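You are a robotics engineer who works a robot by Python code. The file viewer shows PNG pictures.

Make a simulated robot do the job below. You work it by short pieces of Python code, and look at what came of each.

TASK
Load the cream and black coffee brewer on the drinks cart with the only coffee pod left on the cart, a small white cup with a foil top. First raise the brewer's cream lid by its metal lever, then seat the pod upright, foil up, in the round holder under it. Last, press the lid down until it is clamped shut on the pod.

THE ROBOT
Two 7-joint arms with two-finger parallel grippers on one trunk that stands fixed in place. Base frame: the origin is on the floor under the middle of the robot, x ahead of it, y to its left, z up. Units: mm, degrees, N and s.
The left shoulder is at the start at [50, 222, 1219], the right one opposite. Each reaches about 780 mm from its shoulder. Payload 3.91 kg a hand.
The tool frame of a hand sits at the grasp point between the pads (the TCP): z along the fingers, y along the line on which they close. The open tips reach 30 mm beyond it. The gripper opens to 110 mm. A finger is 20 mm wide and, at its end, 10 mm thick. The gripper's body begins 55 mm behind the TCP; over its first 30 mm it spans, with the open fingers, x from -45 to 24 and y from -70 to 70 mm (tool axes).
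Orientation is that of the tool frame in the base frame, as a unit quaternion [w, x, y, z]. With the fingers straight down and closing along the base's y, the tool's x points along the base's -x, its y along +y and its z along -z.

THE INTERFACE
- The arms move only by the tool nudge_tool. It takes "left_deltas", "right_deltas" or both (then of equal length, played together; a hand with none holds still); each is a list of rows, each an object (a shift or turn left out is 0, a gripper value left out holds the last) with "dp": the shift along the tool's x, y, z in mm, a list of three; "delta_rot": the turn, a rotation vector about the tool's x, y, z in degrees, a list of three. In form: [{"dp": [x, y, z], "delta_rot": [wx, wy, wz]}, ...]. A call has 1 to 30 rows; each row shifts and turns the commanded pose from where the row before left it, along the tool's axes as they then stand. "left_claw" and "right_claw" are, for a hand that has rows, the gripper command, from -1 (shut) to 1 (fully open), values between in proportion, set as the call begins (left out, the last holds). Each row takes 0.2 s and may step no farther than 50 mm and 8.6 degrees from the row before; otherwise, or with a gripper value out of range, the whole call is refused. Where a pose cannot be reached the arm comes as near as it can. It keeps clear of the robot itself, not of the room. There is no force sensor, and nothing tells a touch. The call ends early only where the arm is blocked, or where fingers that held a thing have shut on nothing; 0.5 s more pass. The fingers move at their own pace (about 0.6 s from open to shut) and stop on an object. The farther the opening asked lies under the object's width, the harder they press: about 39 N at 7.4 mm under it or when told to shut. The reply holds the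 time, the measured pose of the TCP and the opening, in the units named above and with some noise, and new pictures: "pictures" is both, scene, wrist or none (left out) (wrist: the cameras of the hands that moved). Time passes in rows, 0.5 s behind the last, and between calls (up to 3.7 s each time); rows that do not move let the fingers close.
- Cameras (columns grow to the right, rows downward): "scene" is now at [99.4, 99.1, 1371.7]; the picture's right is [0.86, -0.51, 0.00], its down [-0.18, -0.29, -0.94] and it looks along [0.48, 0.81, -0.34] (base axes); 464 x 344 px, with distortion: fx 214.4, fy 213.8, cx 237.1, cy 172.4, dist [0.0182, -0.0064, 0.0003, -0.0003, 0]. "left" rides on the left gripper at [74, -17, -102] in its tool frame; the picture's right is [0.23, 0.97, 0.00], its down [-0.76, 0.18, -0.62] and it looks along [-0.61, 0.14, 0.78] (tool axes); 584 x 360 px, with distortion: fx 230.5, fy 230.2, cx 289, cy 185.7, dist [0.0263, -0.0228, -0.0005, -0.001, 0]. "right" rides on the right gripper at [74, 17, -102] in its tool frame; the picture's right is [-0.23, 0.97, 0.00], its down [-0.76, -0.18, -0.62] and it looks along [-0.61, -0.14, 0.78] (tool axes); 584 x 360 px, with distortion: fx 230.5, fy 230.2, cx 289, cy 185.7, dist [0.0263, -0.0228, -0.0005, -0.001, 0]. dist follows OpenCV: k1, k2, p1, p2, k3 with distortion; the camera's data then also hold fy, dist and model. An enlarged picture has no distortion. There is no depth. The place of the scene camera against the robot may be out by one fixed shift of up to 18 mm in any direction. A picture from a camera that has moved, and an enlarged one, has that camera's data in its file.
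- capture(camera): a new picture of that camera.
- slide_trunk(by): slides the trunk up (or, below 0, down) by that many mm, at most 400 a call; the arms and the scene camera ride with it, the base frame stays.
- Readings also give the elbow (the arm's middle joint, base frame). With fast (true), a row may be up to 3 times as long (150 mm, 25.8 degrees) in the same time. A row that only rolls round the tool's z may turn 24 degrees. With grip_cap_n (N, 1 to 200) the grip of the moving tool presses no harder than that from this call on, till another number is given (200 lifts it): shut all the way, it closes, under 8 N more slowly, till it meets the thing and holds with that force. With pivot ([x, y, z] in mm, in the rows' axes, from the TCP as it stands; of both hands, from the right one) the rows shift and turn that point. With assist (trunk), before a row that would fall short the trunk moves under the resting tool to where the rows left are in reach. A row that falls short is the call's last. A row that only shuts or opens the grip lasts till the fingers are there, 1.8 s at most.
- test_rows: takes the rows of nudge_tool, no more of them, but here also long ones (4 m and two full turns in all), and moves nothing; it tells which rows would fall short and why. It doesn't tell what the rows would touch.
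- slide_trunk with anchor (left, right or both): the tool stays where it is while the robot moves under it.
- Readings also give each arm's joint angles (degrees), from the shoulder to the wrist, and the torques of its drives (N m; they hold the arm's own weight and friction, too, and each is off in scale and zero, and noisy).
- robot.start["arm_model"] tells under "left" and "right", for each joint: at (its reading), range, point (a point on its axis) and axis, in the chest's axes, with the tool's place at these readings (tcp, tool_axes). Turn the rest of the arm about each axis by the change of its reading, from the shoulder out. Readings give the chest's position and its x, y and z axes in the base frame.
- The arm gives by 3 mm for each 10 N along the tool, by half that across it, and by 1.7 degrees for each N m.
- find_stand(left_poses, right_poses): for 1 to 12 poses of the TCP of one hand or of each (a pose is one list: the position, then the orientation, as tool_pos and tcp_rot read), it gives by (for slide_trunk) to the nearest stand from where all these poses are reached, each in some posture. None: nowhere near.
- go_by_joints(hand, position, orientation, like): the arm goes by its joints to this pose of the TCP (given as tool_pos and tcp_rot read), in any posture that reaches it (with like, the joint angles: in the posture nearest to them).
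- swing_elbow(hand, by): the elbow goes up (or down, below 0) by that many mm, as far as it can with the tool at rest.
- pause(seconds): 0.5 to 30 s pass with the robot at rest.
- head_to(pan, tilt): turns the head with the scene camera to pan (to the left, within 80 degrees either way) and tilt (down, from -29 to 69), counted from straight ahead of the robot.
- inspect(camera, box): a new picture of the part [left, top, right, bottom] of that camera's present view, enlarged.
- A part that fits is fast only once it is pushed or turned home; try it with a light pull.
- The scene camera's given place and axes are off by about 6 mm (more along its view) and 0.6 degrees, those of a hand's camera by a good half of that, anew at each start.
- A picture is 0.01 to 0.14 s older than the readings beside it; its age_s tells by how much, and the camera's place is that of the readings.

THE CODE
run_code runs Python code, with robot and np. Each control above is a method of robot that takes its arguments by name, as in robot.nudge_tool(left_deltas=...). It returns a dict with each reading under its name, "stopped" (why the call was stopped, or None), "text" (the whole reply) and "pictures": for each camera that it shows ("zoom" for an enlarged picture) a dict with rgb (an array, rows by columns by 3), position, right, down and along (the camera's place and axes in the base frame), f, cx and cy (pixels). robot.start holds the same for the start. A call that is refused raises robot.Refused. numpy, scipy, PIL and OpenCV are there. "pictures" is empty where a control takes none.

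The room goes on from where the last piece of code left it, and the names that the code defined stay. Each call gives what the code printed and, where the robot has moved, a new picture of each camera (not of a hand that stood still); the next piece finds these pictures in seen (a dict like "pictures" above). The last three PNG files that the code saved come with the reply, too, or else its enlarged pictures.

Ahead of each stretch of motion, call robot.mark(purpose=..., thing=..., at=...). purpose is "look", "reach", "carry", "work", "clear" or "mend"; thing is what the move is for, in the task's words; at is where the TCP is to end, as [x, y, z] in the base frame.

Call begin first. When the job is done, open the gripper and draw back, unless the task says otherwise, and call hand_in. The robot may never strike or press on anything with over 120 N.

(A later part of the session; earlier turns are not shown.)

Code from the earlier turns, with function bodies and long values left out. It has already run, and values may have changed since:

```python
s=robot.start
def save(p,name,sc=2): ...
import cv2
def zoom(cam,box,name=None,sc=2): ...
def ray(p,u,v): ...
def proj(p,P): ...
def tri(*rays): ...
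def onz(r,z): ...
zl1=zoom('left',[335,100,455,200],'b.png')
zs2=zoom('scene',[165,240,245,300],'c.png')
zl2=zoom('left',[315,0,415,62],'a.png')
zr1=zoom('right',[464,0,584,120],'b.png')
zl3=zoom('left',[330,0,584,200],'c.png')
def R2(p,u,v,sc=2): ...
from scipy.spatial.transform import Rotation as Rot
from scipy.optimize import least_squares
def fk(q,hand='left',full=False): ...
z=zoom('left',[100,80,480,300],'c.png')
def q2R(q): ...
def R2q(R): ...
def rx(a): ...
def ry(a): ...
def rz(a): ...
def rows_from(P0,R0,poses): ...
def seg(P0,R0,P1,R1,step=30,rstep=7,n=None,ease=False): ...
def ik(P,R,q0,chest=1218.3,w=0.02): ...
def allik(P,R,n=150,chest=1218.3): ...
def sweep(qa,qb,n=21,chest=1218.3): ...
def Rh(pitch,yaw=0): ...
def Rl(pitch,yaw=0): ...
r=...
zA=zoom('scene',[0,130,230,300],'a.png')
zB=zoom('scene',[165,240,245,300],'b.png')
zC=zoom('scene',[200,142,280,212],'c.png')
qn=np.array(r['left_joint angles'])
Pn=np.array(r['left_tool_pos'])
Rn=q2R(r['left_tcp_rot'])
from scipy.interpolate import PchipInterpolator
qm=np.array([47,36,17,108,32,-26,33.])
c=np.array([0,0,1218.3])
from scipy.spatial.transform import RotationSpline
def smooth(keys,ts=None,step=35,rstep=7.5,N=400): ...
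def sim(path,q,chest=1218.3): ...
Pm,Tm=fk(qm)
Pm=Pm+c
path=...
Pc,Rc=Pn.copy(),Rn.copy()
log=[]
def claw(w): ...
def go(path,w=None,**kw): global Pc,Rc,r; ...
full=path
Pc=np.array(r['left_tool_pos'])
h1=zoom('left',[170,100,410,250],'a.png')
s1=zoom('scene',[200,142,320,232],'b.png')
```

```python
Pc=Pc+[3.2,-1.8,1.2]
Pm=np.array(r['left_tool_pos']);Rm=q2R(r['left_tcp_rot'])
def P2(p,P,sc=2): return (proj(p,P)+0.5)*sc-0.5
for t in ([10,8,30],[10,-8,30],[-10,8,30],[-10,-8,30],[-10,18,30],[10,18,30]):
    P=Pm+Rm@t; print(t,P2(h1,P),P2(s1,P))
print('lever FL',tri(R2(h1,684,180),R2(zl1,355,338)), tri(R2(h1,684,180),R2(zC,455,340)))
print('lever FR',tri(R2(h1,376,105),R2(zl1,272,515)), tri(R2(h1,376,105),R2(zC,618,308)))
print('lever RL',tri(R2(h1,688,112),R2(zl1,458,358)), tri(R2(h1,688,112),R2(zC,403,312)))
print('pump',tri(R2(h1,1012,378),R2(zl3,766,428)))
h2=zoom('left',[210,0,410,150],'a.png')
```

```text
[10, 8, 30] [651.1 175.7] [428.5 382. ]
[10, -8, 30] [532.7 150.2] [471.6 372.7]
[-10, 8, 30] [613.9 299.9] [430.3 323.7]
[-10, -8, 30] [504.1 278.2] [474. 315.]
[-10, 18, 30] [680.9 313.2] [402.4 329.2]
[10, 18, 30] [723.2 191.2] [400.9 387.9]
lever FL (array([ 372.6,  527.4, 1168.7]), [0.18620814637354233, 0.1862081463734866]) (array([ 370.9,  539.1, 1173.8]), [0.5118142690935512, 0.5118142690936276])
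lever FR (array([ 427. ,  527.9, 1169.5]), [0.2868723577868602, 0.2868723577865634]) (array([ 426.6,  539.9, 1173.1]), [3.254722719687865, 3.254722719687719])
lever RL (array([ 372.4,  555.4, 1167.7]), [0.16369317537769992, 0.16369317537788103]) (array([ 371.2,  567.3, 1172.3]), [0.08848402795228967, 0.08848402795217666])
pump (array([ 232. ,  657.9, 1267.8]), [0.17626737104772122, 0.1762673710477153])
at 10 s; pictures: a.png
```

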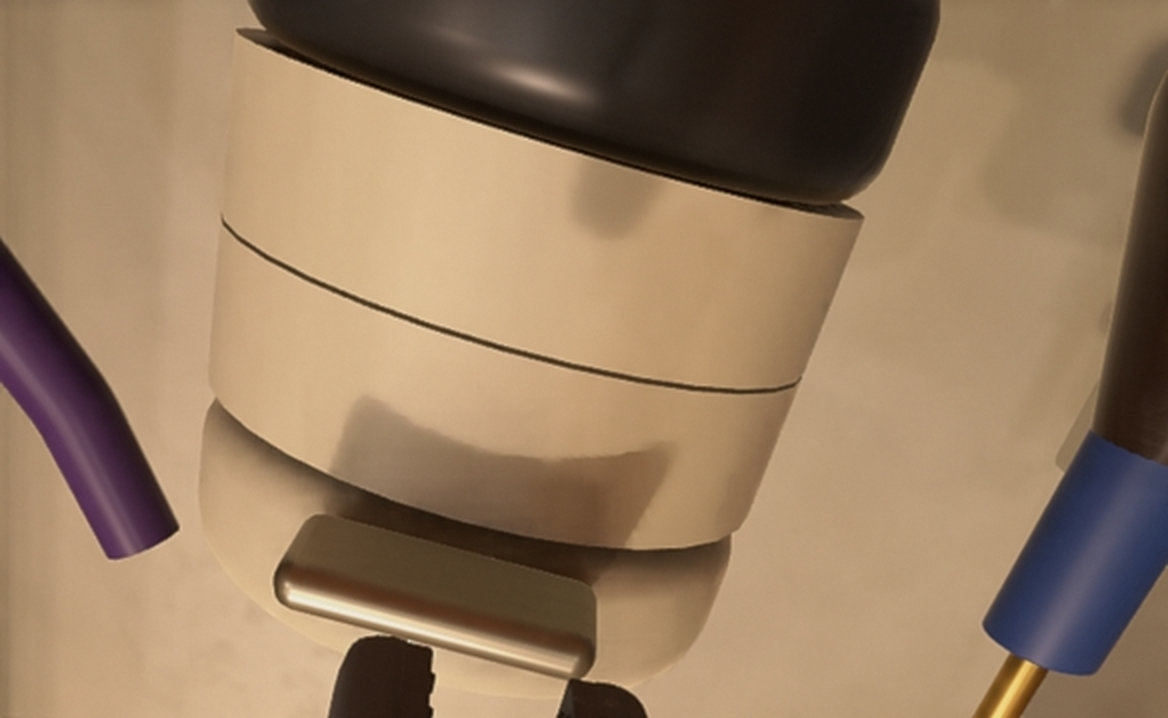

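```python
zl4=z; r1=r
def corr(p,d):
    B=np.array([p['right'],p['down'],p['along']]).T
    U,_,Vt=np.linalg.svd(B);B=U@Vt
    B2=B@Rot.from_rotvec(np.radians(d[3:6])).as_matrix()
    o=dict(p);o['position']=p['position']+B@d[:3];o['right'],o['down'],o['along']=B2.T
    return o
obs={ 'FL':[('L',h1,684,180),('L',zl1,355,338),('S',zC,455,340)],
 'FR':[('L',h1,376,105),('L',zl1,272,515),('S',zC,618,308)],
 'RL':[('L',h1,688,112),('L',zl1,458,358),('S',zC,403,312)],
 'pod':[('S',zs2,275,409),('S',zB,271,412),('L',zl2,571,359)],
 'ON':[('S',zC,135,274),('L',zl1,982,391)],
 'bFL':[('S',zs2,731,258),('L',zl3,163,364),('R',zr1,583,199)],
 'mw':[('S',zA,563,220),('L',zl3,590,42)],
 'pump':[('L',h1,1012,378),('L',zl3,766,428)]}
def pose(rr): return np.array(rr['left_tool_pos']),q2R(rr['left_tcp_rot']),rr['left_gripper_width']
fobs=[('L',h1,r1,1,1,667,203),('L',h1,r1,1,-1,526,170),('L',h1,r1,-1,1,624,330),
 ('L',zl1,s,1,1,468,412),('L',zl1,s,-1,1,372,580),('L',zl4,s,1,-1,294,137),('L',zl4,s,-1,-1,296,227),
 ('S',s1,r1,-1,1,403,309),('S',s1,r1,-1,-1,452,298)]
def BA():
    names=list(obs)
    x0=np.concatenate([np.zeros(18),[10,1,30]]+[tri(*[R2(p,u,v) for _,p,u,v in obs[n]])[0] for n in names])
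    def f(x):
        D={'L':x[:6],'S':x[6:12],'R':x[12:18]}
        res=[x[:6]/[2,2,3,.25,.25,.25],x[6:12]/[9,9,10,.4,.4,.4],x[12:18]/[2,2,3,.25,.25,.25],(x[18:21]-[10,1,30])/[.7,.7,1]]
        for i,n in enumerate(names):
            P=x[21+3*i:24+3*i]
            for cam,p,u,v in obs[n]:
                d=np.linalg.norm(P-p['position'])
                res.append((P2(corr(p,D[cam]),P)-[u,v])/(2*p['f'])*d/(0.5+d/600))
        for cam,p,rr,sx,sy,u,v in fobs:
            Pm,Rm,w=pose(rr);P=Pm+Rm@[sx*x[18],sy*(w/2+x[19]),x[20]];d=np.linalg.norm(P-p['position'])
            res.append((P2(corr(p,D[cam]),P)-[u,v])/(2*p['f'])*d/(0.7+d/600))
        return np.concatenate(res)
    o=least_squares(f,x0);x=o.x
    print('cost',o.cost,'L',x[:6].round(2).tolist(),'S',x[6:12].round(2).tolist(),'fing',x[18:21])
    pts={n:x[21+3*i:24+3*i] for i,n in enumerate(names)}
    print(pts)
    return {'L':x[:6],'S':x[6:12],'R':x[12:18]},pts
D,pts=BA()
for p,rr in ((h1,r1),(h2,r1),(zl1,s),(seen['left'],r1)):
    Pm,Rm,w=pose(rr);print('cam in tool',Rm.T@(p['position']-Pm))
def fitcirc(ob,x0):
    def f(x):
        res=[]
        th=np.linspace(0,2*np.pi,1440)
        C=np.stack([x[0]+x[3]*np.cos(th),x[1]+x[3]*np.sin(th),np.full_like(th,x[2])],1)
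        for cam,p,uv in ob:
            pc=corr(p,D[cam])
            for u,v in uv:
                o,d=R2(pc,u,v);dd=np.linalg.norm(np.cross(C-o,d),axis=1);k=dd.argmin()
                t=np.array([-np.sin(th[k]),np.cos(th[k]),0]);n=np.cross(t,d);n/=np.linalg.norm(n)
                res.append((C[k]-o)@n)
        return np.array(res)
    o=least_squares(f,np.array(x0,float));return o.x,np.abs(o.fun).max().round(2)
print('seam',fitcirc([('L',h2,[(225,224),(300,275),(400,317),(500,346),(600,372),(700,388),(760,391),(795,385)]),('S',zC,[(186,391),(230,420),(300,436),(380,442),(460,434),(530,414),(572,388)]),('L',zl1,[(400,320),(460,266),(540,228),(620,212),(700,222)])],[400,612,1140,60]))
print('skirt top',fitcirc([('L',h2,[(215,396),(280,446),(400,502),(500,532),(600,547),(680,547),(730,534)]),('S',zC,[(190,305),(240,329),(300,339),(370,343)]),('L',zl1,[(480,330),(560,290),(640,271),(720,268)])],[400,612,1160,60]))
```

```text
cost 24.340463569010886 L [0.17, -1.1, 3.11, -0.05, 0.22, 0.0] S [5.33, 5.01, -12.28, -0.11, 0.16, -0.25] fing [ 9.7  1.6 29. ]
{'FL': array([ 372.1,  528.4, 1168.9]), 'FR': array([ 425.8,  528.7, 1169.4]), 'RL': array([ 371.9,  556.1, 1167.9]), 'pod': array([217.5, 529.4, 916.4]), 'ON': array([ 364.8,  724.3, 1130.3]), 'bFL': array([342.6, 543.2, 889.6]), 'mw': array([ 140.2,  562.8, 1187.2]), 'pump': array([ 232.1,  657.8, 1266.8])}
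cam in tool [  73.   -16.5 -103.8]
cam in tool [  73.   -16.5 -103.8]
cam in tool [  74.6  -19.1 -100.9]
cam in tool [  73.   -16.5 -103.8]
seam (array([ 399. ,  615.5, 1129.9,   62.4]), np.float64(1.22))
skirt top (array([ 399.3,  615. , 1159.5,   62.3]), np.float64(1.52))
at 10 s; pictures: none, as the robot has not moved
```

```python
H=np.array([399,680,1135.])
def lidpt(p,th,H_=None):
    H_=H if H_ is None else H_
    return H_+rx(-th)@(np.array(p,float)-H_)
def hookpose(th,pitch,cy=542,cz=1165):
    R=Rh(pitch); return lidpt([399,cy,cz],th)-R@np.array([-10,0,29.]),R
path=[(np.array([393,468,1155.]),Rh(0,-3)),(np.array([398,488,1150.]),Rh(0,-1)),(np.array([399,504,1149.]),Rh(0)),(np.array([399,512,1150.]),Rh(0))]
path+=[hookpose(t,0.7*t) for t in (0,1.5,3,5,7,9.5,12,15,18)]
sim(path,r['left_joint angles'])
robot.mark(purpose='work',thing='brewer lid, raised by its metal lever',at=hookpose(75,52)[0].tolist())
go(path)
r2=r
h3=zoom('left',[190,0,430,170],'a.png')
s3=zoom('scene',[190,130,290,205],'b.png')
```

```text
[ 393.  468. 1155.] | [ 25.2  -8.6  17.2 116.2 -87.8 -68.9  39.1] [193.  183.8 959.4] 0.0
[ 398.  488. 1150.] | [ 26.8  -6.3  19.7 112.3 -87.6 -68.8  41.4] [200.5 196.6 962. ] 0.0
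[ 399.  504. 1149.] | [ 27.8  -4.5  21.5 110.3 -86.7 -68.3  42.1] [205.2 206.4 964.1] 0.0
[ 399.  512. 1150.] | [ 28.2  -3.6  22.4 109.9 -85.6 -67.7  41.8] [207.1 211.3 965. ] 0.0
[ 399.  513. 1155.] | [ 28.9  -3.4  22.5 110.  -85.3 -67.7  40.8] [210.1 212.3 966.8] 0.0
[ 399.   513.7 1159.1] | [ 30.1  -3.5  22.8 110.3 -84.6 -68.2  39.1] [215.3 211.6 970.2] 0.0
[ 399.   514.4 1163.3] | [ 31.3  -3.7  23.1 110.5 -83.8 -68.8  37.4] [220.5 211.  973.8] 0.0
[ 399.   515.6 1168.7] | [ 33.   -3.8  23.5 110.7 -82.9 -69.5  35.3] [227.5 210.5 978.9] 0.0
[ 399.   516.9 1174.1] | [ 34.7  -3.9  23.9 110.8 -82.  -70.4  33.2] [234.5 210.3 984.2] 0.0
[ 399.   518.9 1180.8] | [ 36.9  -3.9  24.5 110.8 -81.  -71.5  30.7] [243.2 210.4 991.3] 0.0
[ 399.   521.1 1187.4] | [ 39.1  -3.8  25.  110.6 -80.1 -72.6  28.3] [251.8 211.  998.9] 0.0
[ 399.   524.1 1195.1] | [ 41.8  -3.6  25.7 110.3 -79.2 -74.1  25.6] [ 261.9  212.3 1008.6] 0.0
[ 399.   527.5 1202.7] | [ 44.6  -3.3  26.4 109.7 -78.4 -75.6  23.2] [ 271.7  214.2 1018.9] 0.0
stopped None pos [ 396.8  528.8 1201.9] err [-2.2  1.3 -0.8] [-0.1 -0.2 -0.1] w 16.0
 q [44.3, -3.6, 27.1, 110.2, -78.1, -75.0, 23.1] elbow [269.8, 211.0, 1020.0] chest [0.2, 0.5, 1220.9]
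 tau [13.93, 4.06, -3.2, 2.57, -0.82, 1.31, 0.04]
at 13 s; pictures: scene, left, a.png, b.png
```

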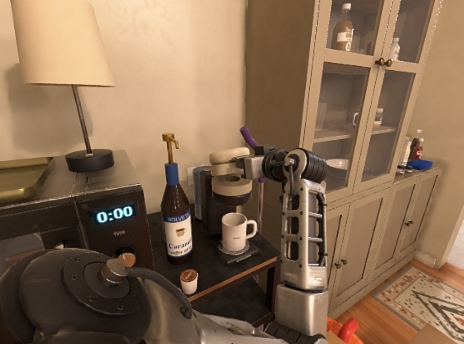

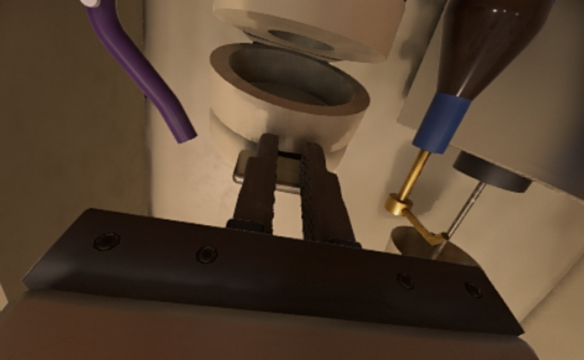

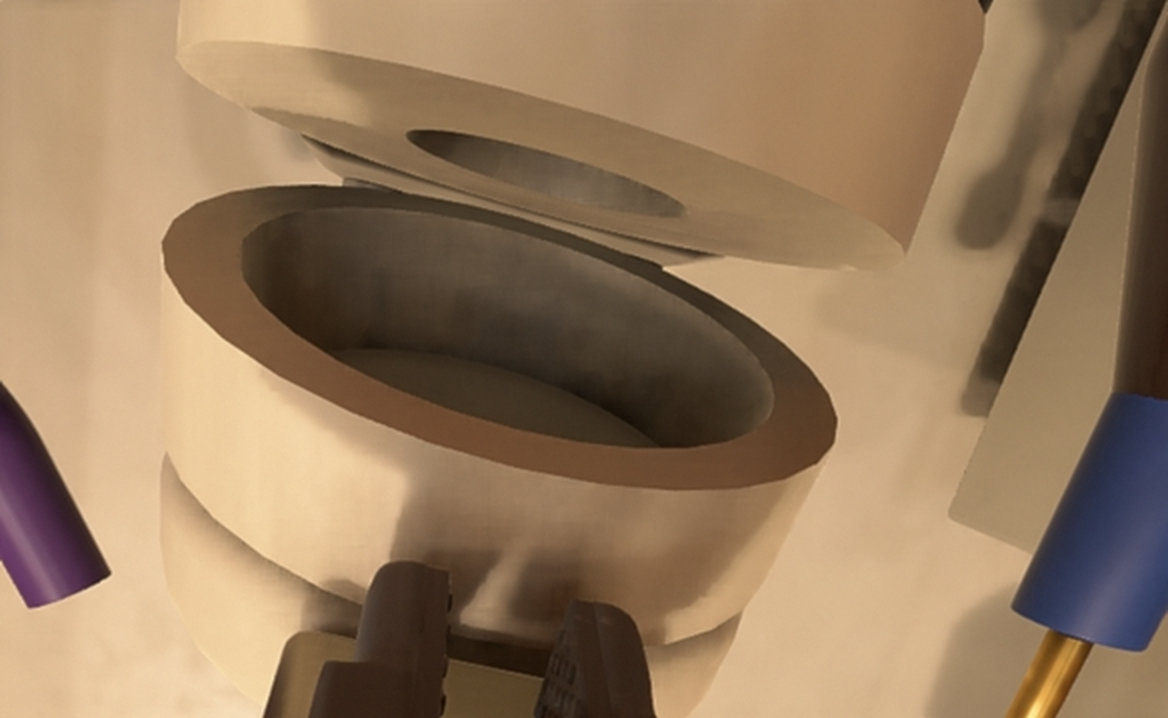

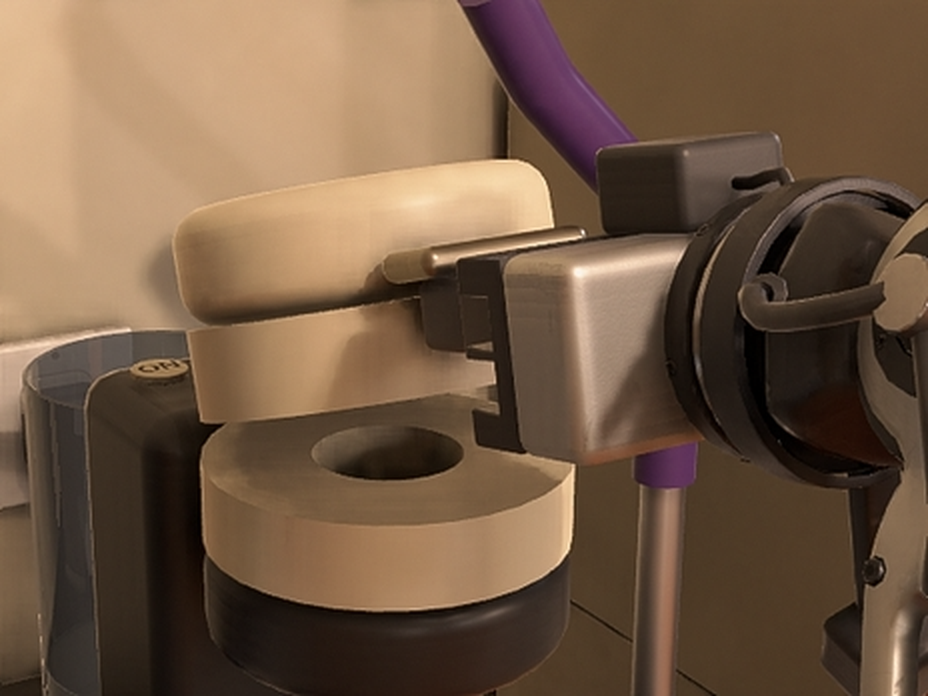

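```python
def circres(C0,Rm_,rad,ob):
    res=[];th=np.linspace(0,2*np.pi,1440)
    C=C0+(np.stack([np.cos(th),np.sin(th),0*th],1)*rad)@Rm_.T
    for cam,p,uv in ob:
        pc=corr(p,D[cam])
        for u,v in uv:
            o,d=R2(pc,u,v);k=np.linalg.norm(np.cross(C-o,d),axis=1).argmin()
            t=Rm_@np.array([-np.sin(th[k]),np.cos(th[k]),0]);n=np.cross(t,d);n/=np.linalg.norm(n)
            res.append((C[k]-o)@n)
    return np.array(res)
lidob=[('L',h3,[(163,247),(205,200),(270,185),(340,186),(680,277),(780,337),(820,385),(836,425),(800,468),(750,485),(680,490),(600,485),(500,464),(400,436),(300,390),(220,340),(178,295)]),('S',s3,[(206,421),(280,416),(360,406),(440,394)])]
o=least_squares(lambda x:circres(x[:3],rx(-x[3]),62.2,lidob),[399,617,1150,18.]);print(o.x,np.abs(o.fun).max())
xl=o.x
deckob=[('L',h3,[(180,58),(230,41),(330,48),(450,68),(600,110),(750,165),(850,212),(903,252),(860,270),(780,263),(240,103)]),('S',s3,[(202,468),(230,497),(300,519),(390,524),(480,514),(550,490),(572,465),(225,435)])]
dk=fitcirc(deckob,[399,615,1130,62]);print('deck',dk)
holeob=[('L',h3,[(407,137),(450,130),(520,138),(600,160),(660,186),(684,210),(640,216),(560,204),(480,180),(430,158)]),('S',s3,[(311,455),(335,434),(385,426),(440,433),(464,451),(440,472),(385,480),(335,473)])]
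print('hole',fitcirc(holeob,[399,615,1130,25]))
C0=dk[0][:3]+[0,0,0.5]; A=(np.eye(3)-rx(-xl[3]))[1:,1:]
print('hinge',np.linalg.solve(A,(xl[:3]-rx(-xl[3])@C0)[1:]))
for cam,p,u,v,x in (('S',s3,428,259,372.1),('S',s3,584,232,425.8),('S',s3,384,268,371.9)):
    o_,d=R2(corr(p,D[cam]),u,v);print(o_+d*(x-o_[0])/d[0])
print([lidpt(pts[k],18) for k in ('FL','FR','RL')])
print([P2(corr(s3,D['S']),lidpt(pts[k],18)) for k in ('FL','FR','RL')])
for u,v in ((345,180),(662,266),(303,136),(722,257)):
    o_,d=R2(corr(h3,D['L']),u,v);print([o_+d*(y-o_[1])/d[1] for y in (675,690)])
```

```text
[ 398.5  616.5 1150.    18.6] 0.563810237798235
deck (array([ 398. ,  613.8, 1128.2,   60.5]), np.float64(2.04))
hole (array([ 397.9,  614.2, 1128.4,   25. ]), np.float64(0.93))
hinge [ 680.  1131.1]
[ 372.1  545.6 1215.6]
[ 425.8  546.2 1215.9]
[ 371.9  570.4 1206.7]
[array([ 372.1,  546.3, 1214.1]), array([ 425.8,  546.7, 1214.5]), array([ 371.9,  572.4, 1204.6])]
[array([426.8, 263.6]), array([582.7, 236.1]), array([380.8, 273.1])]
[array([ 438.1,  675. , 1132.3]), array([ 439.6,  690. , 1131.1])]
[array([ 362.9,  675. , 1132.2]), array([ 360.,  690., 1131.])]
[array([ 448.4,  675. , 1126.2]), array([ 450.5,  690. , 1124.7])]
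[array([ 349.5,  675. , 1127.1]), array([ 345.8,  690. , 1125.6])]
at 13 s; pictures: none, as the robot has not moved
```

```python
H=np.array([399,680,1132.])
path=[hookpose(t,0.7*t) for t in (20.5,24,28,32,36,40,44,48,52,55.5,58,60)]
t=robot.test_rows(left_deltas=rows_from(Pc,Rc,path+[hookpose(t,0.7*t) for t in (65,70,75,80,85,90)]));print(t['text'])
go(path)
r3=r
h4=zoom('left',[170,0,450,190],'a.png')
s4=zoom('scene',[180,110,300,200],'b.png')
```

```text
every row is in reach
stopped None pos [ 395.8  613.1 1280.2] err [-3.2  1.8  0.2] [-0.2 -0.3  0.1] w 15.9
 q [81.0, 11.0, 37.8, 82.6, -75.2, -93.4, 8.0] elbow [341.2, 292.5, 1188.6] chest [0.1, 0.3, 1221.0]
 tau [15.35, 2.68, -3.95, 1.55, -0.17, 0.86, 0.03]
at 16 s; pictures: scene, left, a.png, b.png
```

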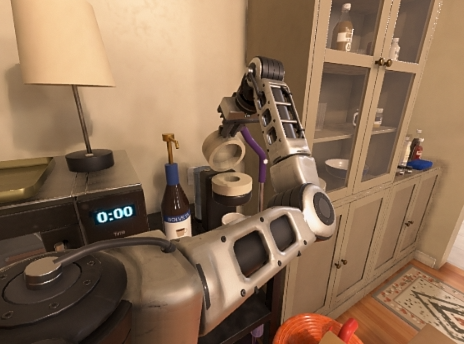

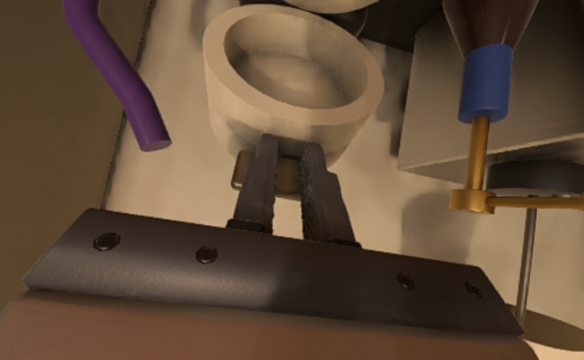

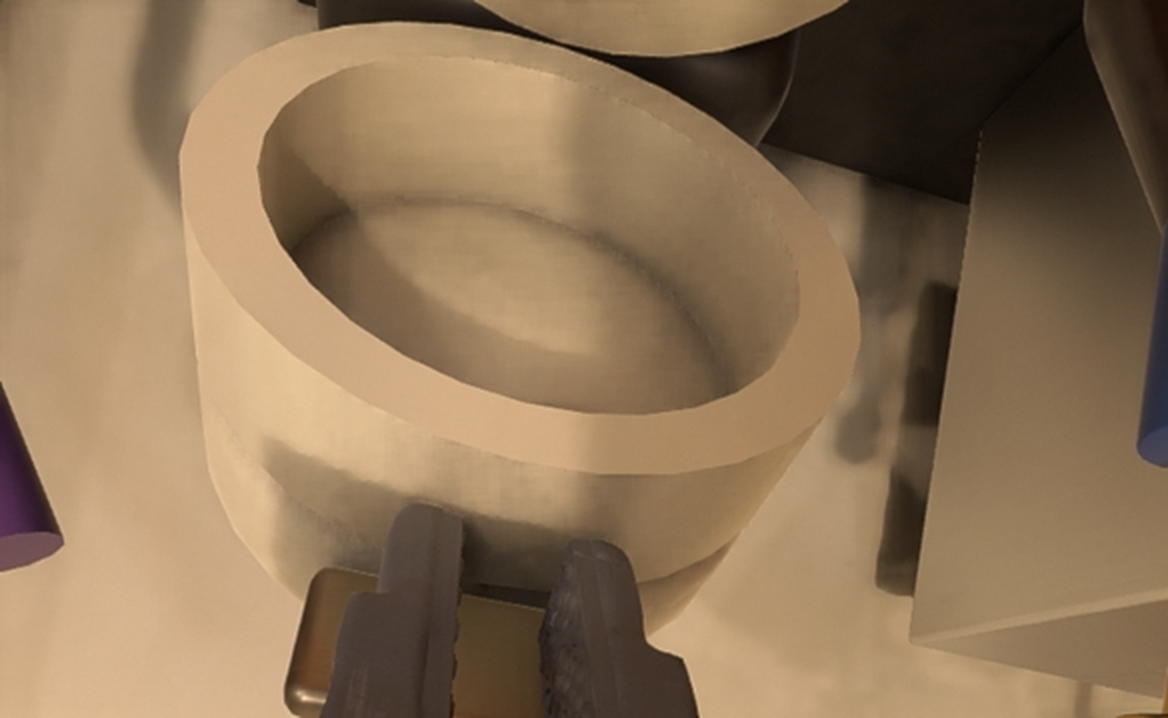

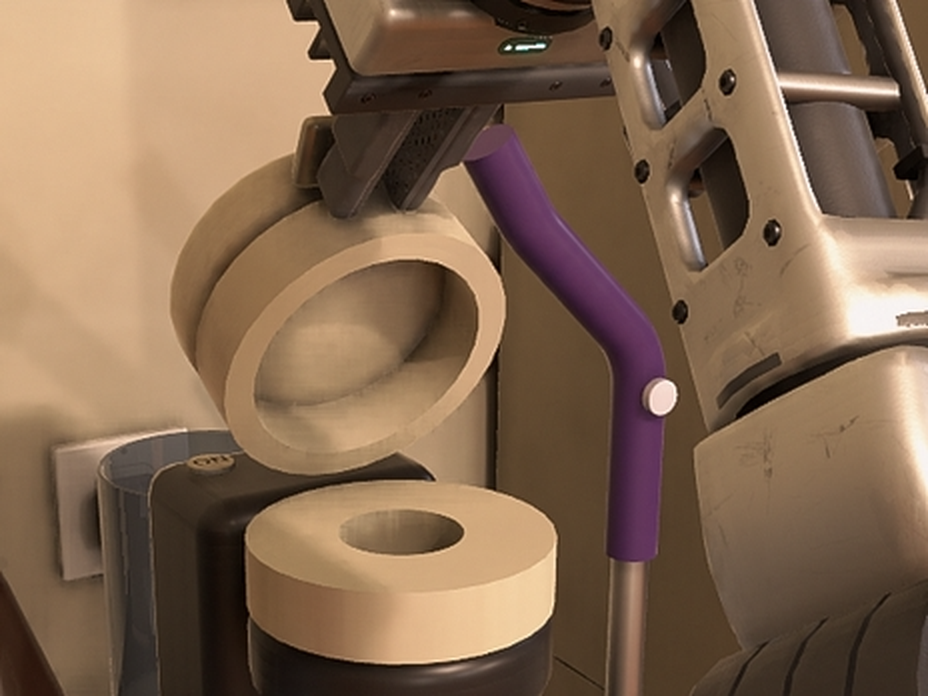

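```python
lidob=[('L',h4,[(181,155),(200,102),(260,52),(340,27),(420,22),(520,36),(620,69),(720,122),(800,195),(850,275),(860,335),(835,400),(790,442),(720,467),(640,474),(540,463),(440,435),(340,385),(260,318),(200,235)]),('S',s4,[(226,400),(245,335),(290,280),(350,244),(420,232),(475,250),(505,305),(485,375),(430,430),(370,463),(310,474),(255,458)])]
o=least_squares(lambda x:circres(x[:3],rx(-x[3]),x[4],lidob),[399,640,1190,60.,62]);print(o.x,np.abs(o.fun).max())
xl=o.x
print('deck',fitcirc([('S',s4,[(245,535),(270,505),(330,485),(400,479),(470,486),(530,505),(557,540),(530,575),(470,592),(400,595),(330,588),(270,567)])]+deckob[:1],[399,615,1130,62]))
for C0 in (np.array([398,613.8,1128.7]),np.array([399,615.5,1130.4])):
    A=(np.eye(3)-rx(-xl[3]))[1:,1:]
    print('hinge',np.linalg.solve(A,(xl[:3]-rx(-xl[3])@C0)[1:]))
print('FL',tri(R2(corr(s4,D['S']),312,118),(np.array([372.,0,0]),np.array([0,1,0.]))))
for cam,p,u,v,x in (('S',s4,313,118,372.1),('S',s4,303,186,372.1),('L',h4,288,702,425.8),('L',h4,316,574,425.8)):
    o_,d=R2(corr(p,D[cam]),u,v);print(o_+d*(x-o_[0])/d[0])
print([lidpt(pts[k],60) for k in ('FL','FR','RL')])
Pm,Rm,w=pose(r);print(Pm+Rm@[-10,0,29],Pm+Rm@[10,0,29])
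s5=zoom('scene',[205,115,265,160],'a.png')
```

```text
[ 398.   639.  1193.2   64.2   61.5] 1.3843488957291092
deck (array([ 398. ,  613.6, 1128.2,   61.4]), np.float64(1.66))
hinge [ 677.8 1140.8]
hinge [ 677.3 1143. ]
FL (array([ 550.7, 1346.1,  590.6]), [617.0292983310663, 617.0292983310662])
[ 372.1  632.5 1289.4]
[ 372.1  642.  1263.2]
[ 425.8  636.2 1288.3]
[ 425.8  641.8 1265.5]
[array([ 372.1,  636.2, 1281.7]), array([ 425.8,  636.8, 1281.8]), array([ 371.9,  649.2, 1257.2])]
[ 395.8  641.3 1268.1] [ 395.9  627.9 1253.3]
at 16 s; pictures: a.png
```

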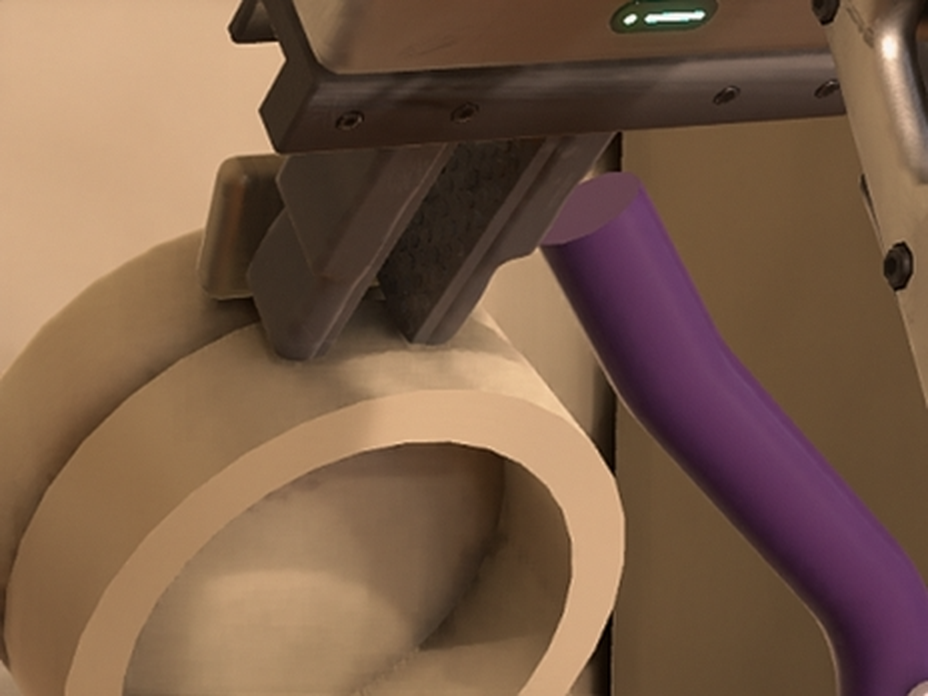

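```python
H=np.array([399,677.5,1142.])
Pc=Pc+[-2.7,1.5,0]
path=[hookpose(t,p,cy=cy,cz=1164.5) for t,p,cy in ((65.5,44,544),(67.5,47,541),(70,50,540.5),(72,52,540.5))]
print([p[0] for p in path])
go(path)
r4=r
h5=zoom('left',[170,0,450,190],'a.png')
s5=zoom('scene',[180,110,300,200],'b.png')
```

```text
[array([ 399. ,  614.8, 1285.8]), array([ 399. ,  619. , 1291.1]), array([ 399. ,  625.5, 1294.2]), array([ 399. ,  630.8, 1295.9])]
stopped None pos [ 400.6  630.6 1293.3] err [ 1.6 -0.2 -2.6] [0.2 0.1 0.1] w 16.0
 q [91.2, 16.6, 39.4, 68.1, -76.5, -98.9, 10.1] elbow [330.6, 319.9, 1241.0] chest [0.1, 0.4, 1220.9]
 tau [15.65, 0.77, -4.33, 1.44, -0.12, 0.97, 0.07]
at 17 s; pictures: scene, left, a.png, b.png
```

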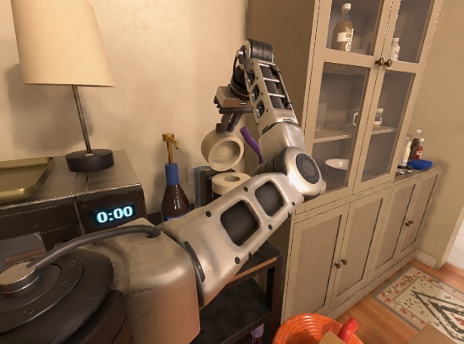

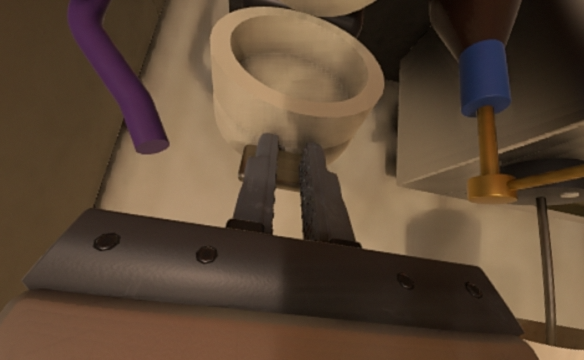

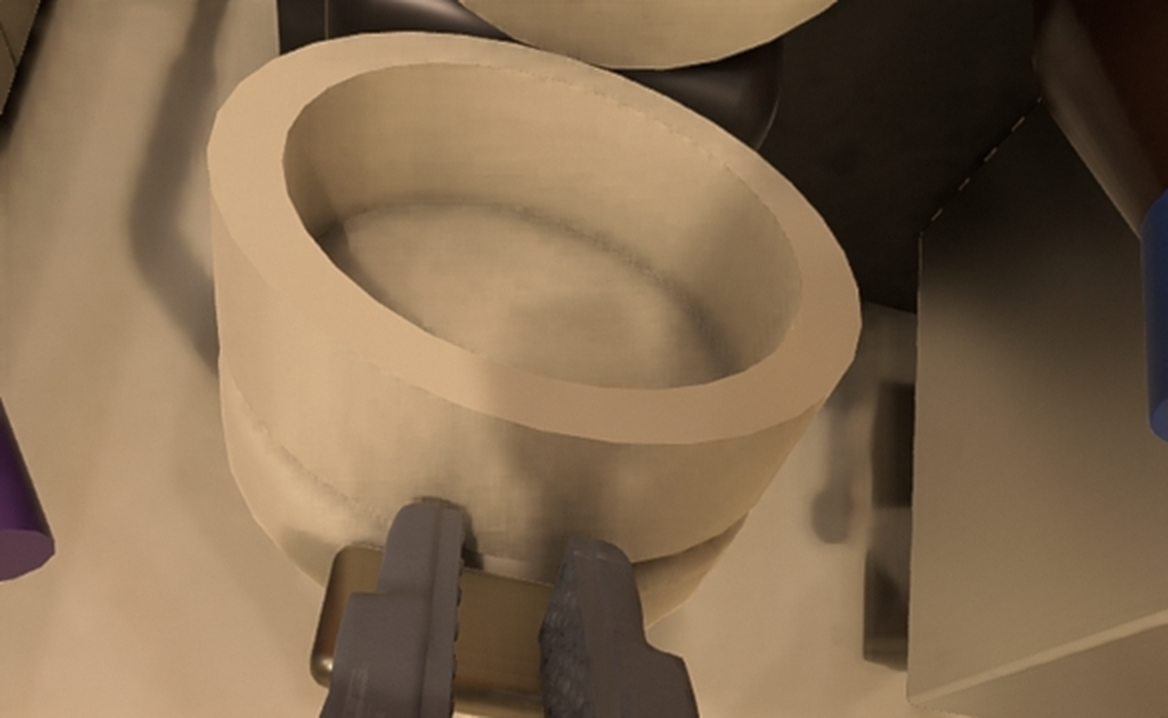

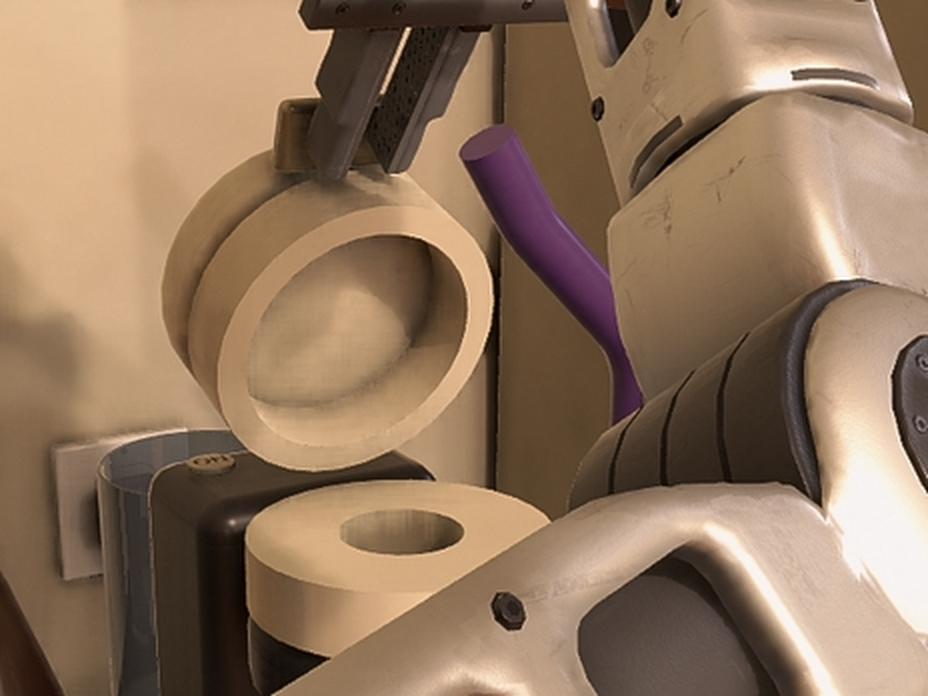

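```python
lidob=[('L',h5,[(208,150),(218,110),(280,55),(350,36),(420,32),(520,43),(620,74),(720,128),(800,197),(850,270),(861,325),(830,395),(780,424),(720,440),(650,443),(560,435),(470,409),(380,366),(290,298),(228,225)]),('S',s5,[(218,380),(235,310),(280,252),(340,218),(410,207),(465,232),(494,290),(478,360),(430,420),(370,458),(310,471),(255,455)])]
o=least_squares(lambda x:circres(x[:3],rx(-x[3]),x[4],lidob),[399,640,1190,70.,62]);print(o.x,np.abs(o.fun).max())
xl=o.x
C0=np.array([398,613.8,1128.7]);A=(np.eye(3)-rx(-xl[3]))[1:,1:]
print('hinge',np.linalg.solve(A,(xl[:3]-rx(-xl[3])@C0)[1:]))
Pm,Rm,w=pose(r);print([lidpt(Pm+Rm@t,-xl[3]) for t in ([-10,0,29],[10,0,29])])
s6=zoom('scene',[200,112,250,150],'a.png')
```

```text
[ 398.6  648.4 1197.2   71.6   61.9] 1.3015077123964554
hinge [ 678.5 1139. ]
[array([ 400.5,  543. , 1164.4]), array([ 400.6,  549.8, 1145.6])]
at 17 s; pictures: a.png
```

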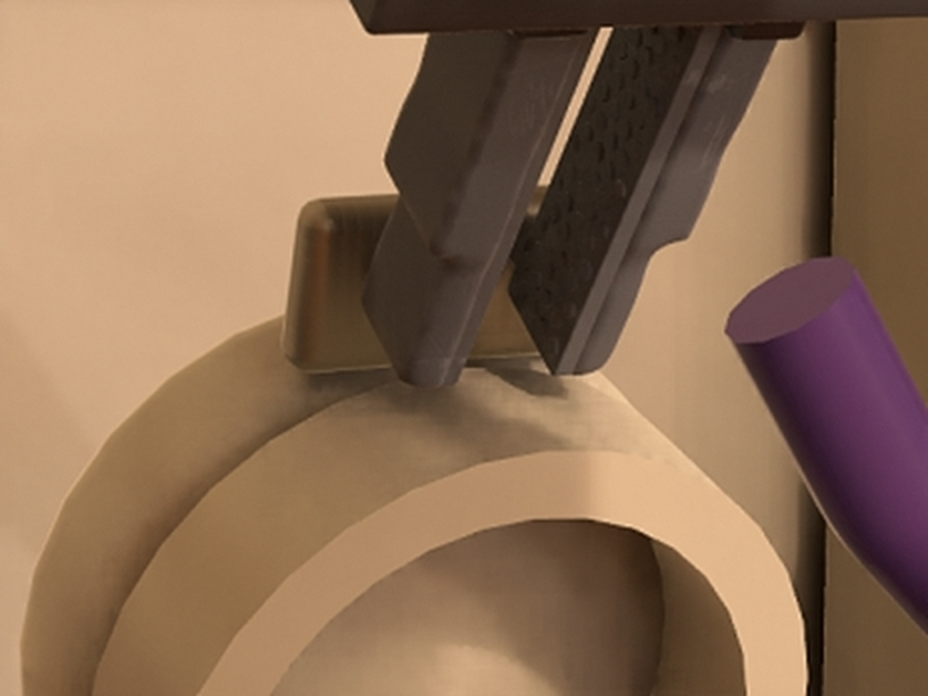

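```python
H=np.array([399,678,1140.5])
def shift(a,b,box):
    l,t,rr,bb=box
    A=cv2.cvtColor(a['rgb'],cv2.COLOR_RGB2GRAY);B=cv2.cvtColor(b['rgb'],cv2.COLOR_RGB2GRAY)
    m=cv2.matchTemplate(B[t-12:bb+12,l-12:rr+12],A[t:bb,l:rr],cv2.TM_CCOEFF_NORMED);_,mx,_,loc=cv2.minMaxLoc(m)
    return np.array(loc)-12,mx
tau0=np.array(r['left_joint torques'])
go([hookpose(t,t-19,cy=539.5,cz=1164.5) for t in (74,76)])
s6=zoom('scene',[180,110,300,200]);sh=shift(s5,s6,(60,218,125,280));print(sh)
dt=np.array(r['left_joint torques'])-tau0
if np.abs(sh[0]).max()<=1 and abs(dt[5])<0.9:
    go([hookpose(t,t-19,cy=539.5,cz=1164.5) for t in (78.5,80.5)])
r5=r
s6=zoom('scene',[180,110,300,200],'b.png');print(shift(s5,s6,(60,218,125,280)))
h6=zoom('left',[170,0,450,190],'a.png')
```

```text
stopped None pos [ 398.9  643.1 1298.4] err [-0.1 -0.5 -1.2] [-0.1 -0.  -0.2] w 16.0
 q [96.7, 20.4, 40.5, 59.4, -76.4, -101.0, 11.9] elbow [323.0, 337.3, 1266.6] chest [-0.0, 0.4, 1220.9]
 tau [14.78, -1.46, -3.97, 1.68, -0.08, 0.63, -0.02]
(array([0, 0]), 0.9178973436355591)
stopped None pos [ 398.7  653.9 1301.1] err [-0.3 -2.3 -0.7] [-0.6 -0.1 -0.1] w 16.0
 q [102.2, 24.7, 41.3, 49.0, -76.5, -102.8, 15.3] elbow [307.9, 357.7, 1290.1] chest [-0.7, -0.2, 1219.6]
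 tau [15.39, 0.77, -3.84, 1.75, -0.71, 1.71, 0.04]
(array([12, 11]), 0.4075127840042114)
at 18 s; pictures: scene, left, b.png, a.png
```

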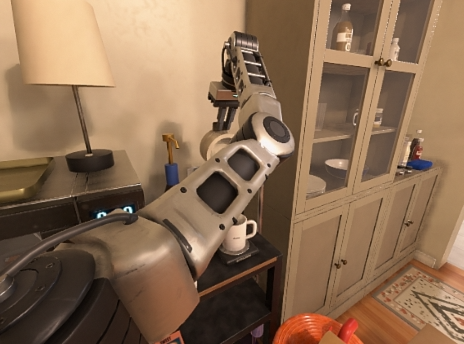

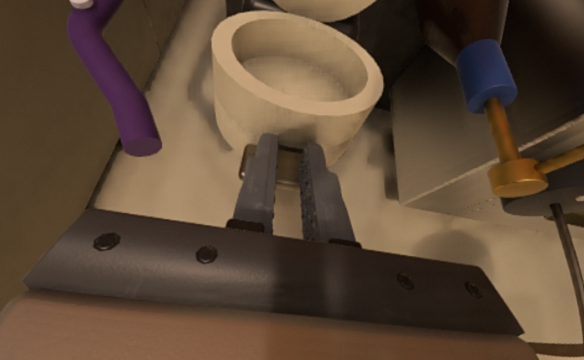

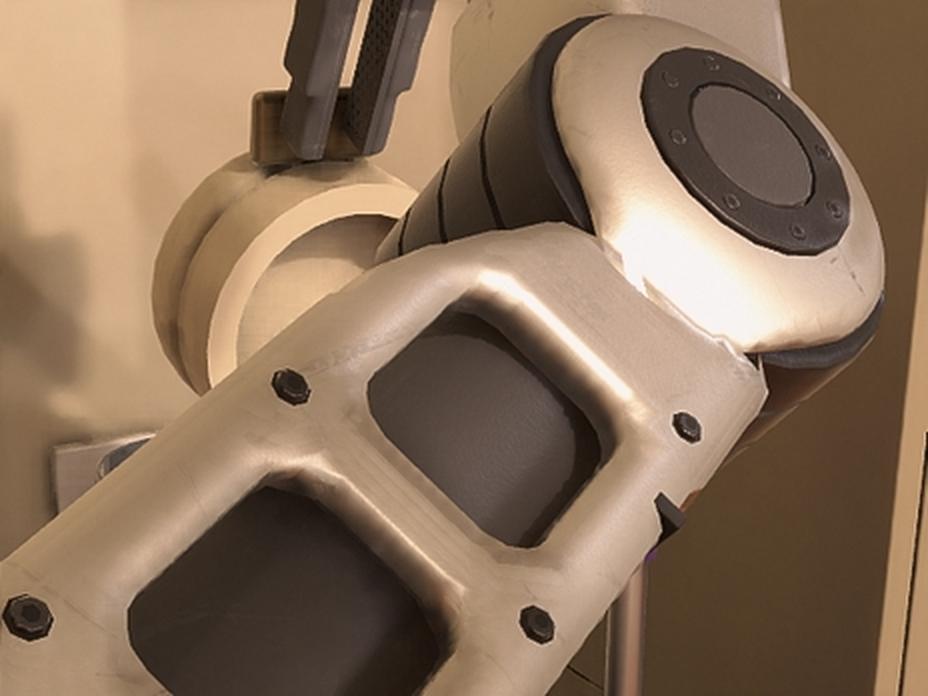

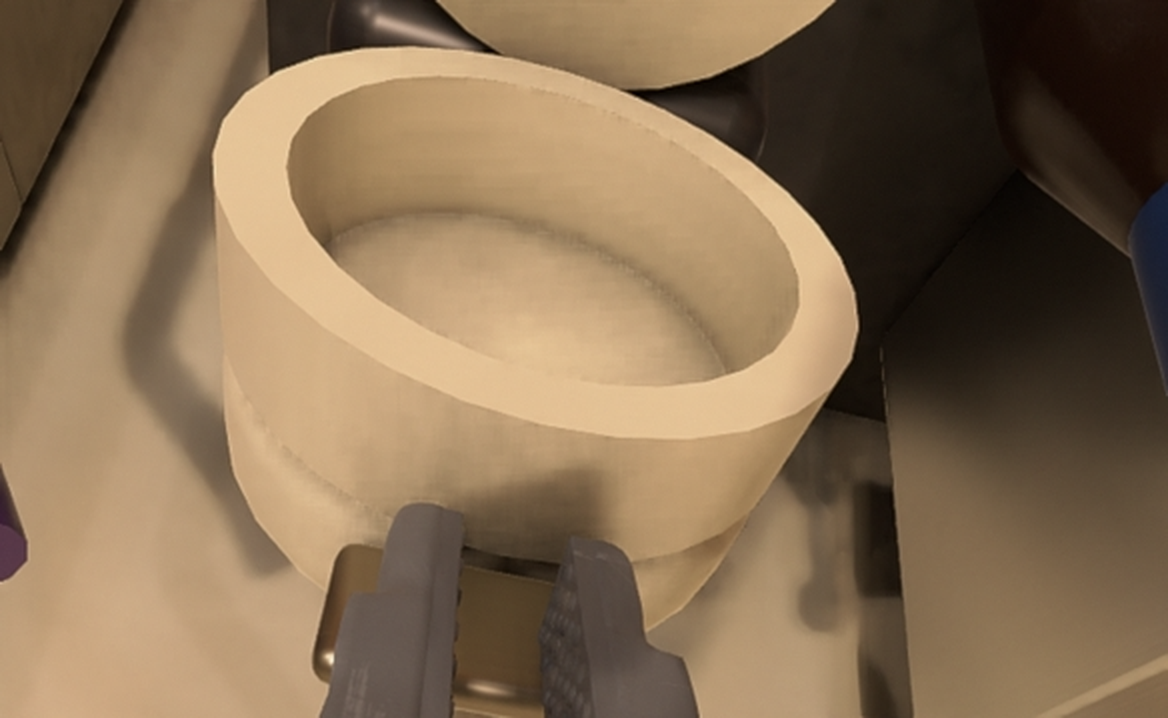

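```python
robot.mark(purpose='clear',thing='metal lever of the brewer lid',at=[399,636,1303])
go([(np.array([399,650,1302.]),Rh(61)),(np.array([399,642,1302.5]),Rh(60)),(np.array([399,636,1303.]),Rh(59))])
h7=zoom('left',[170,0,450,190],'a.png')
s7=zoom('scene',[180,110,300,200],'b.png')
podtop=[('L',zl2,[(454,380),(470,302),(540,228),(598,212),(660,240),(691,320),(675,390),(630,460),(545,501),(480,470)]),('S',zB,[(169,425),(190,375),(240,342),(290,335),(350,357),(375,400),(350,452),(300,482),(240,490),(190,470)])]
pt=fitcirc(podtop,[217,529,916,23]);print('pod top',pt)
o=least_squares(lambda x:circres(np.array([pt[0][0],pt[0][1],x[0]]),np.eye(3),x[1],[('S',zB,[(205,590),(230,618),(265,627),(310,619),(345,596),(362,565)]),('L',zl2,[(425,350),(437,292),(470,254),(428,385)])]),[872.,18]);print('pod bottom',o.x,o.fun)
```

```text
stopped None pos [ 398.7  636.3 1300.8] err [-0.3  0.3 -2.2] [ 0.   0.  -0.1] w 16.0
 q [97.9, 20.4, 40.2, 58.3, -76.8, -103.1, 12.3] elbow [319.8, 340.2, 1273.0] chest [-0.3, -0.7, 1220.0]
 tau [15.0, -1.26, -3.97, 1.24, -0.23, 0.41, 0.03]
pod top (array([217.5, 528.6, 917.7,  22.7]), np.float64(1.32))
pod bottom [872.7  18.6] [ 1.2  0.6  0.2 -0.  -0.1 -0.8 -0.3  0.1 -0.7  0.1]
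at 19 s; pictures: scene, left, a.png, b.png
```

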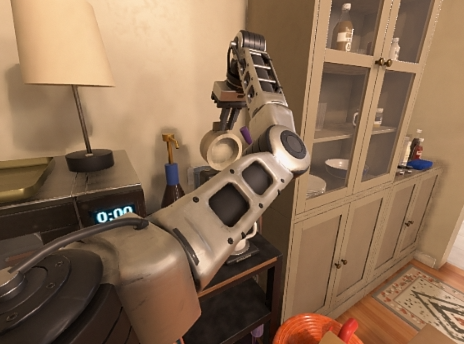

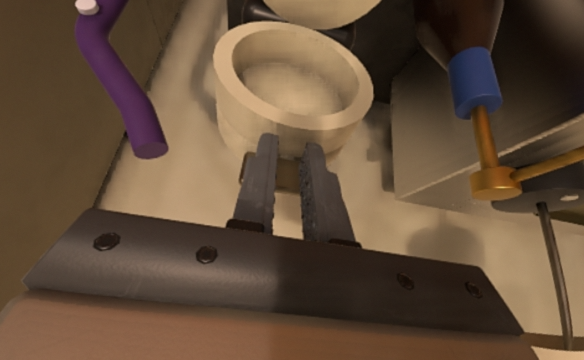

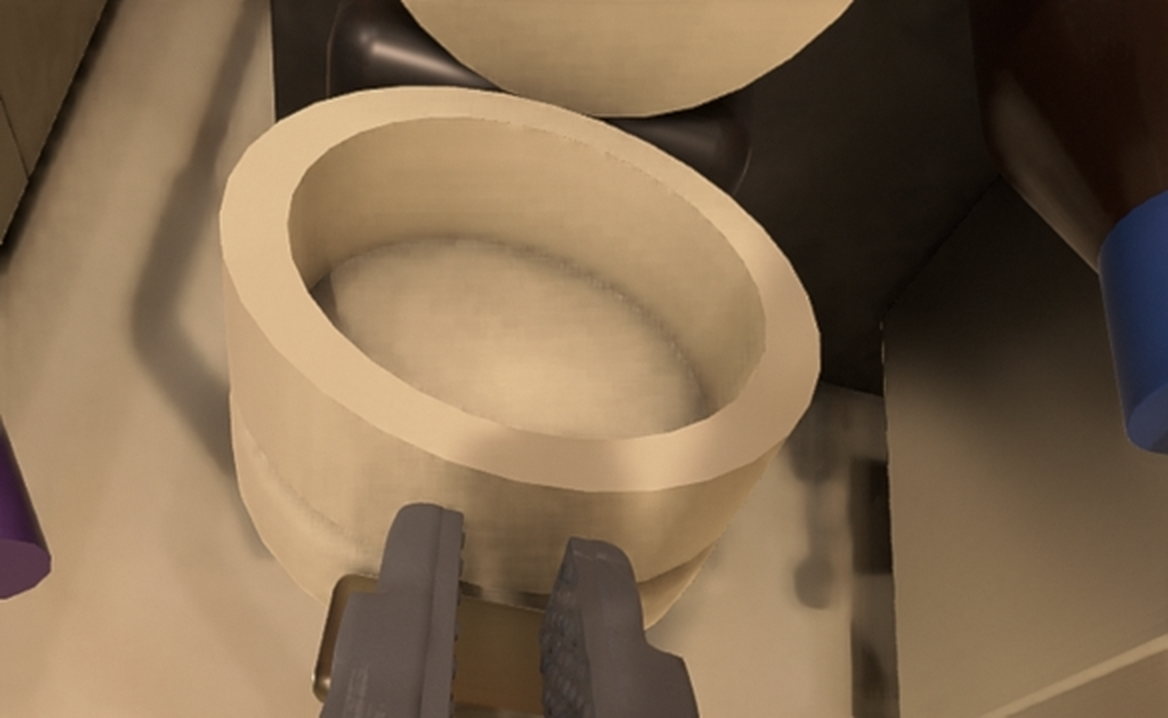

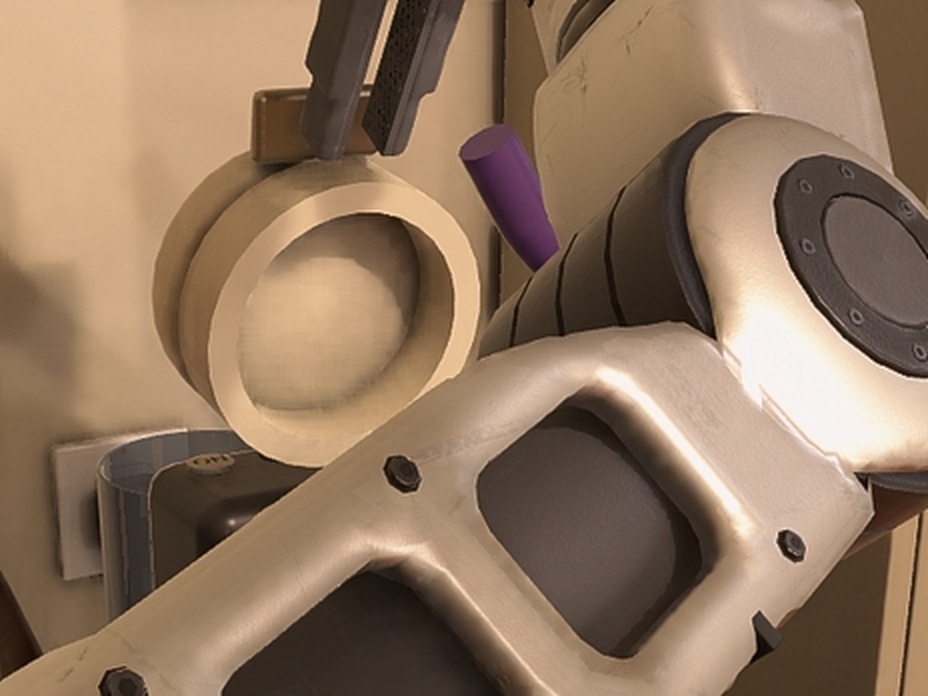

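```python
podC=np.array([217.5,528.6,917.7]);Rg=Rh(55)
Pg=podC-Rg@np.array([-1,0,18.3]);Pso=Pg-Rg[:,2]*48;print(Pg,Pso)
full=smooth([(Pc,Rc),(np.array([394,565,1278.]),Rh(58)),(np.array([372,515,1205.]),Rh(57)),(np.array([285,480,1075.]),Rh(55)),(np.array([226,481,995.]),Rh(55)),(Pso,Rg)],step=36)
sim(full,r['left_joint angles'],1220)
print(robot.test_rows(left_deltas=rows_from(Pc,Rc,full+[(Pg,Rg)]))['text'])
robot.mark(purpose='reach',thing='coffee pod',at=Pg.tolist())
go(full[:5],w=72)
r6=r
print(proj(corr(robot.capture(camera='left')['pictures']['left'],D['L']),[398,614,1128]))
h8=zoom('left',[170,0,370,130],'a.png')
s8=zoom('scene',[180,110,300,200],'b.png')
```

```text
[217.5 517.3 932.1] [217.5 489.8 971.4]
[ 398.7  618.7 1300.2] | [  95.7   17.5   39.8   63.6  -77.5 -104.7   10.8] [ 326.9  324.2 1263.3] 0.0
[ 396.5  585.5 1289.2] | [  90.9   12.2   39.1   73.7  -78.6 -107.1    8.1] [ 337.9  297.6 1240. ] 0.0
[ 392.3  556.1 1270.8] | [  85.6    7.3   38.6   83.1  -79.6 -108.5    6. ] [ 343.9  272.6 1213.2] 0.0
[ 385.1  534.8 1243.9] | [  79.8    3.2   38.8   91.8  -79.7 -108.7    4.4] [ 344.5  251.6 1183. ] 0.0
[ 375.5  518.9 1214.2] | [  74.    -0.4   39.4   99.6  -79.2 -108.2    3.2] [ 340.5  233.1 1153. ] 0.0
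[ 362.1  506.7 1184.2] | [  68.3   -3.6   40.3  107.   -78.1 -107.1    2.1] [ 332.3  216.4 1124. ] 0.0
[ 344.5  496.1 1155.7] | [  62.7   -6.7   41.4  114.2  -76.7 -105.8    0.9] [ 320.9  200.6 1097. ] 0.0
[ 324.6  487.6 1128.1] | [  57.2   -9.6   42.9  121.   -74.7 -104.3   -0.3] [ 306.6  185.9 1072.3] 0.0
[ 303.7  481.9 1100.4] | [  51.9  -12.3   45.   126.9  -71.7 -102.3   -1. ] [ 289.8  172.6 1049.7] 0.0
[ 283.   480.  1072.2] | [ 46.7 -14.7  48.2 131.6 -67.3 -99.9  -1.4] [ 271.4  161.5 1029.5] 0.0
[ 261.   480.1 1044.8] | [ 41.8 -16.7  52.4 135.5 -61.9 -97.5  -1.8] [ 252.1  152.2 1012.1] 0.0
[ 239.2  480.5 1017.3] | [ 36.9 -18.7  57.1 138.4 -55.6 -94.8  -1.7] [231.3 142.7 996.9] 0.0
[222.5 482.8 986.7] | [ 32.2 -20.9  62.1 139.1 -48.8 -90.9  -0.4] [209.4 132.6 984.3] 0.0
[217.5 489.8 971.4] | [ 30.4 -20.8  64.7 137.7 -45.3 -88.8   0.4] [201.3 133.7 978.7] 0.0
every row is in reach
stopped None pos [ 376.1  519.9 1212.5] err [ 0.6  1.  -1.7] [-0.  -0.1 -0.3] w 72.3
 q [81.3, -7.8, 49.2, 99.8, -87.9, -97.4, 1.6] elbow [343.9, 195.2, 1188.2] chest [0.4, -0.6, 1218.9]
 tau [15.75, 1.81, -5.32, 0.25, -0.18, 0.4, 0.04]
[258.3 128.6]
at 21 s; pictures: scene, left, a.png, b.png
```

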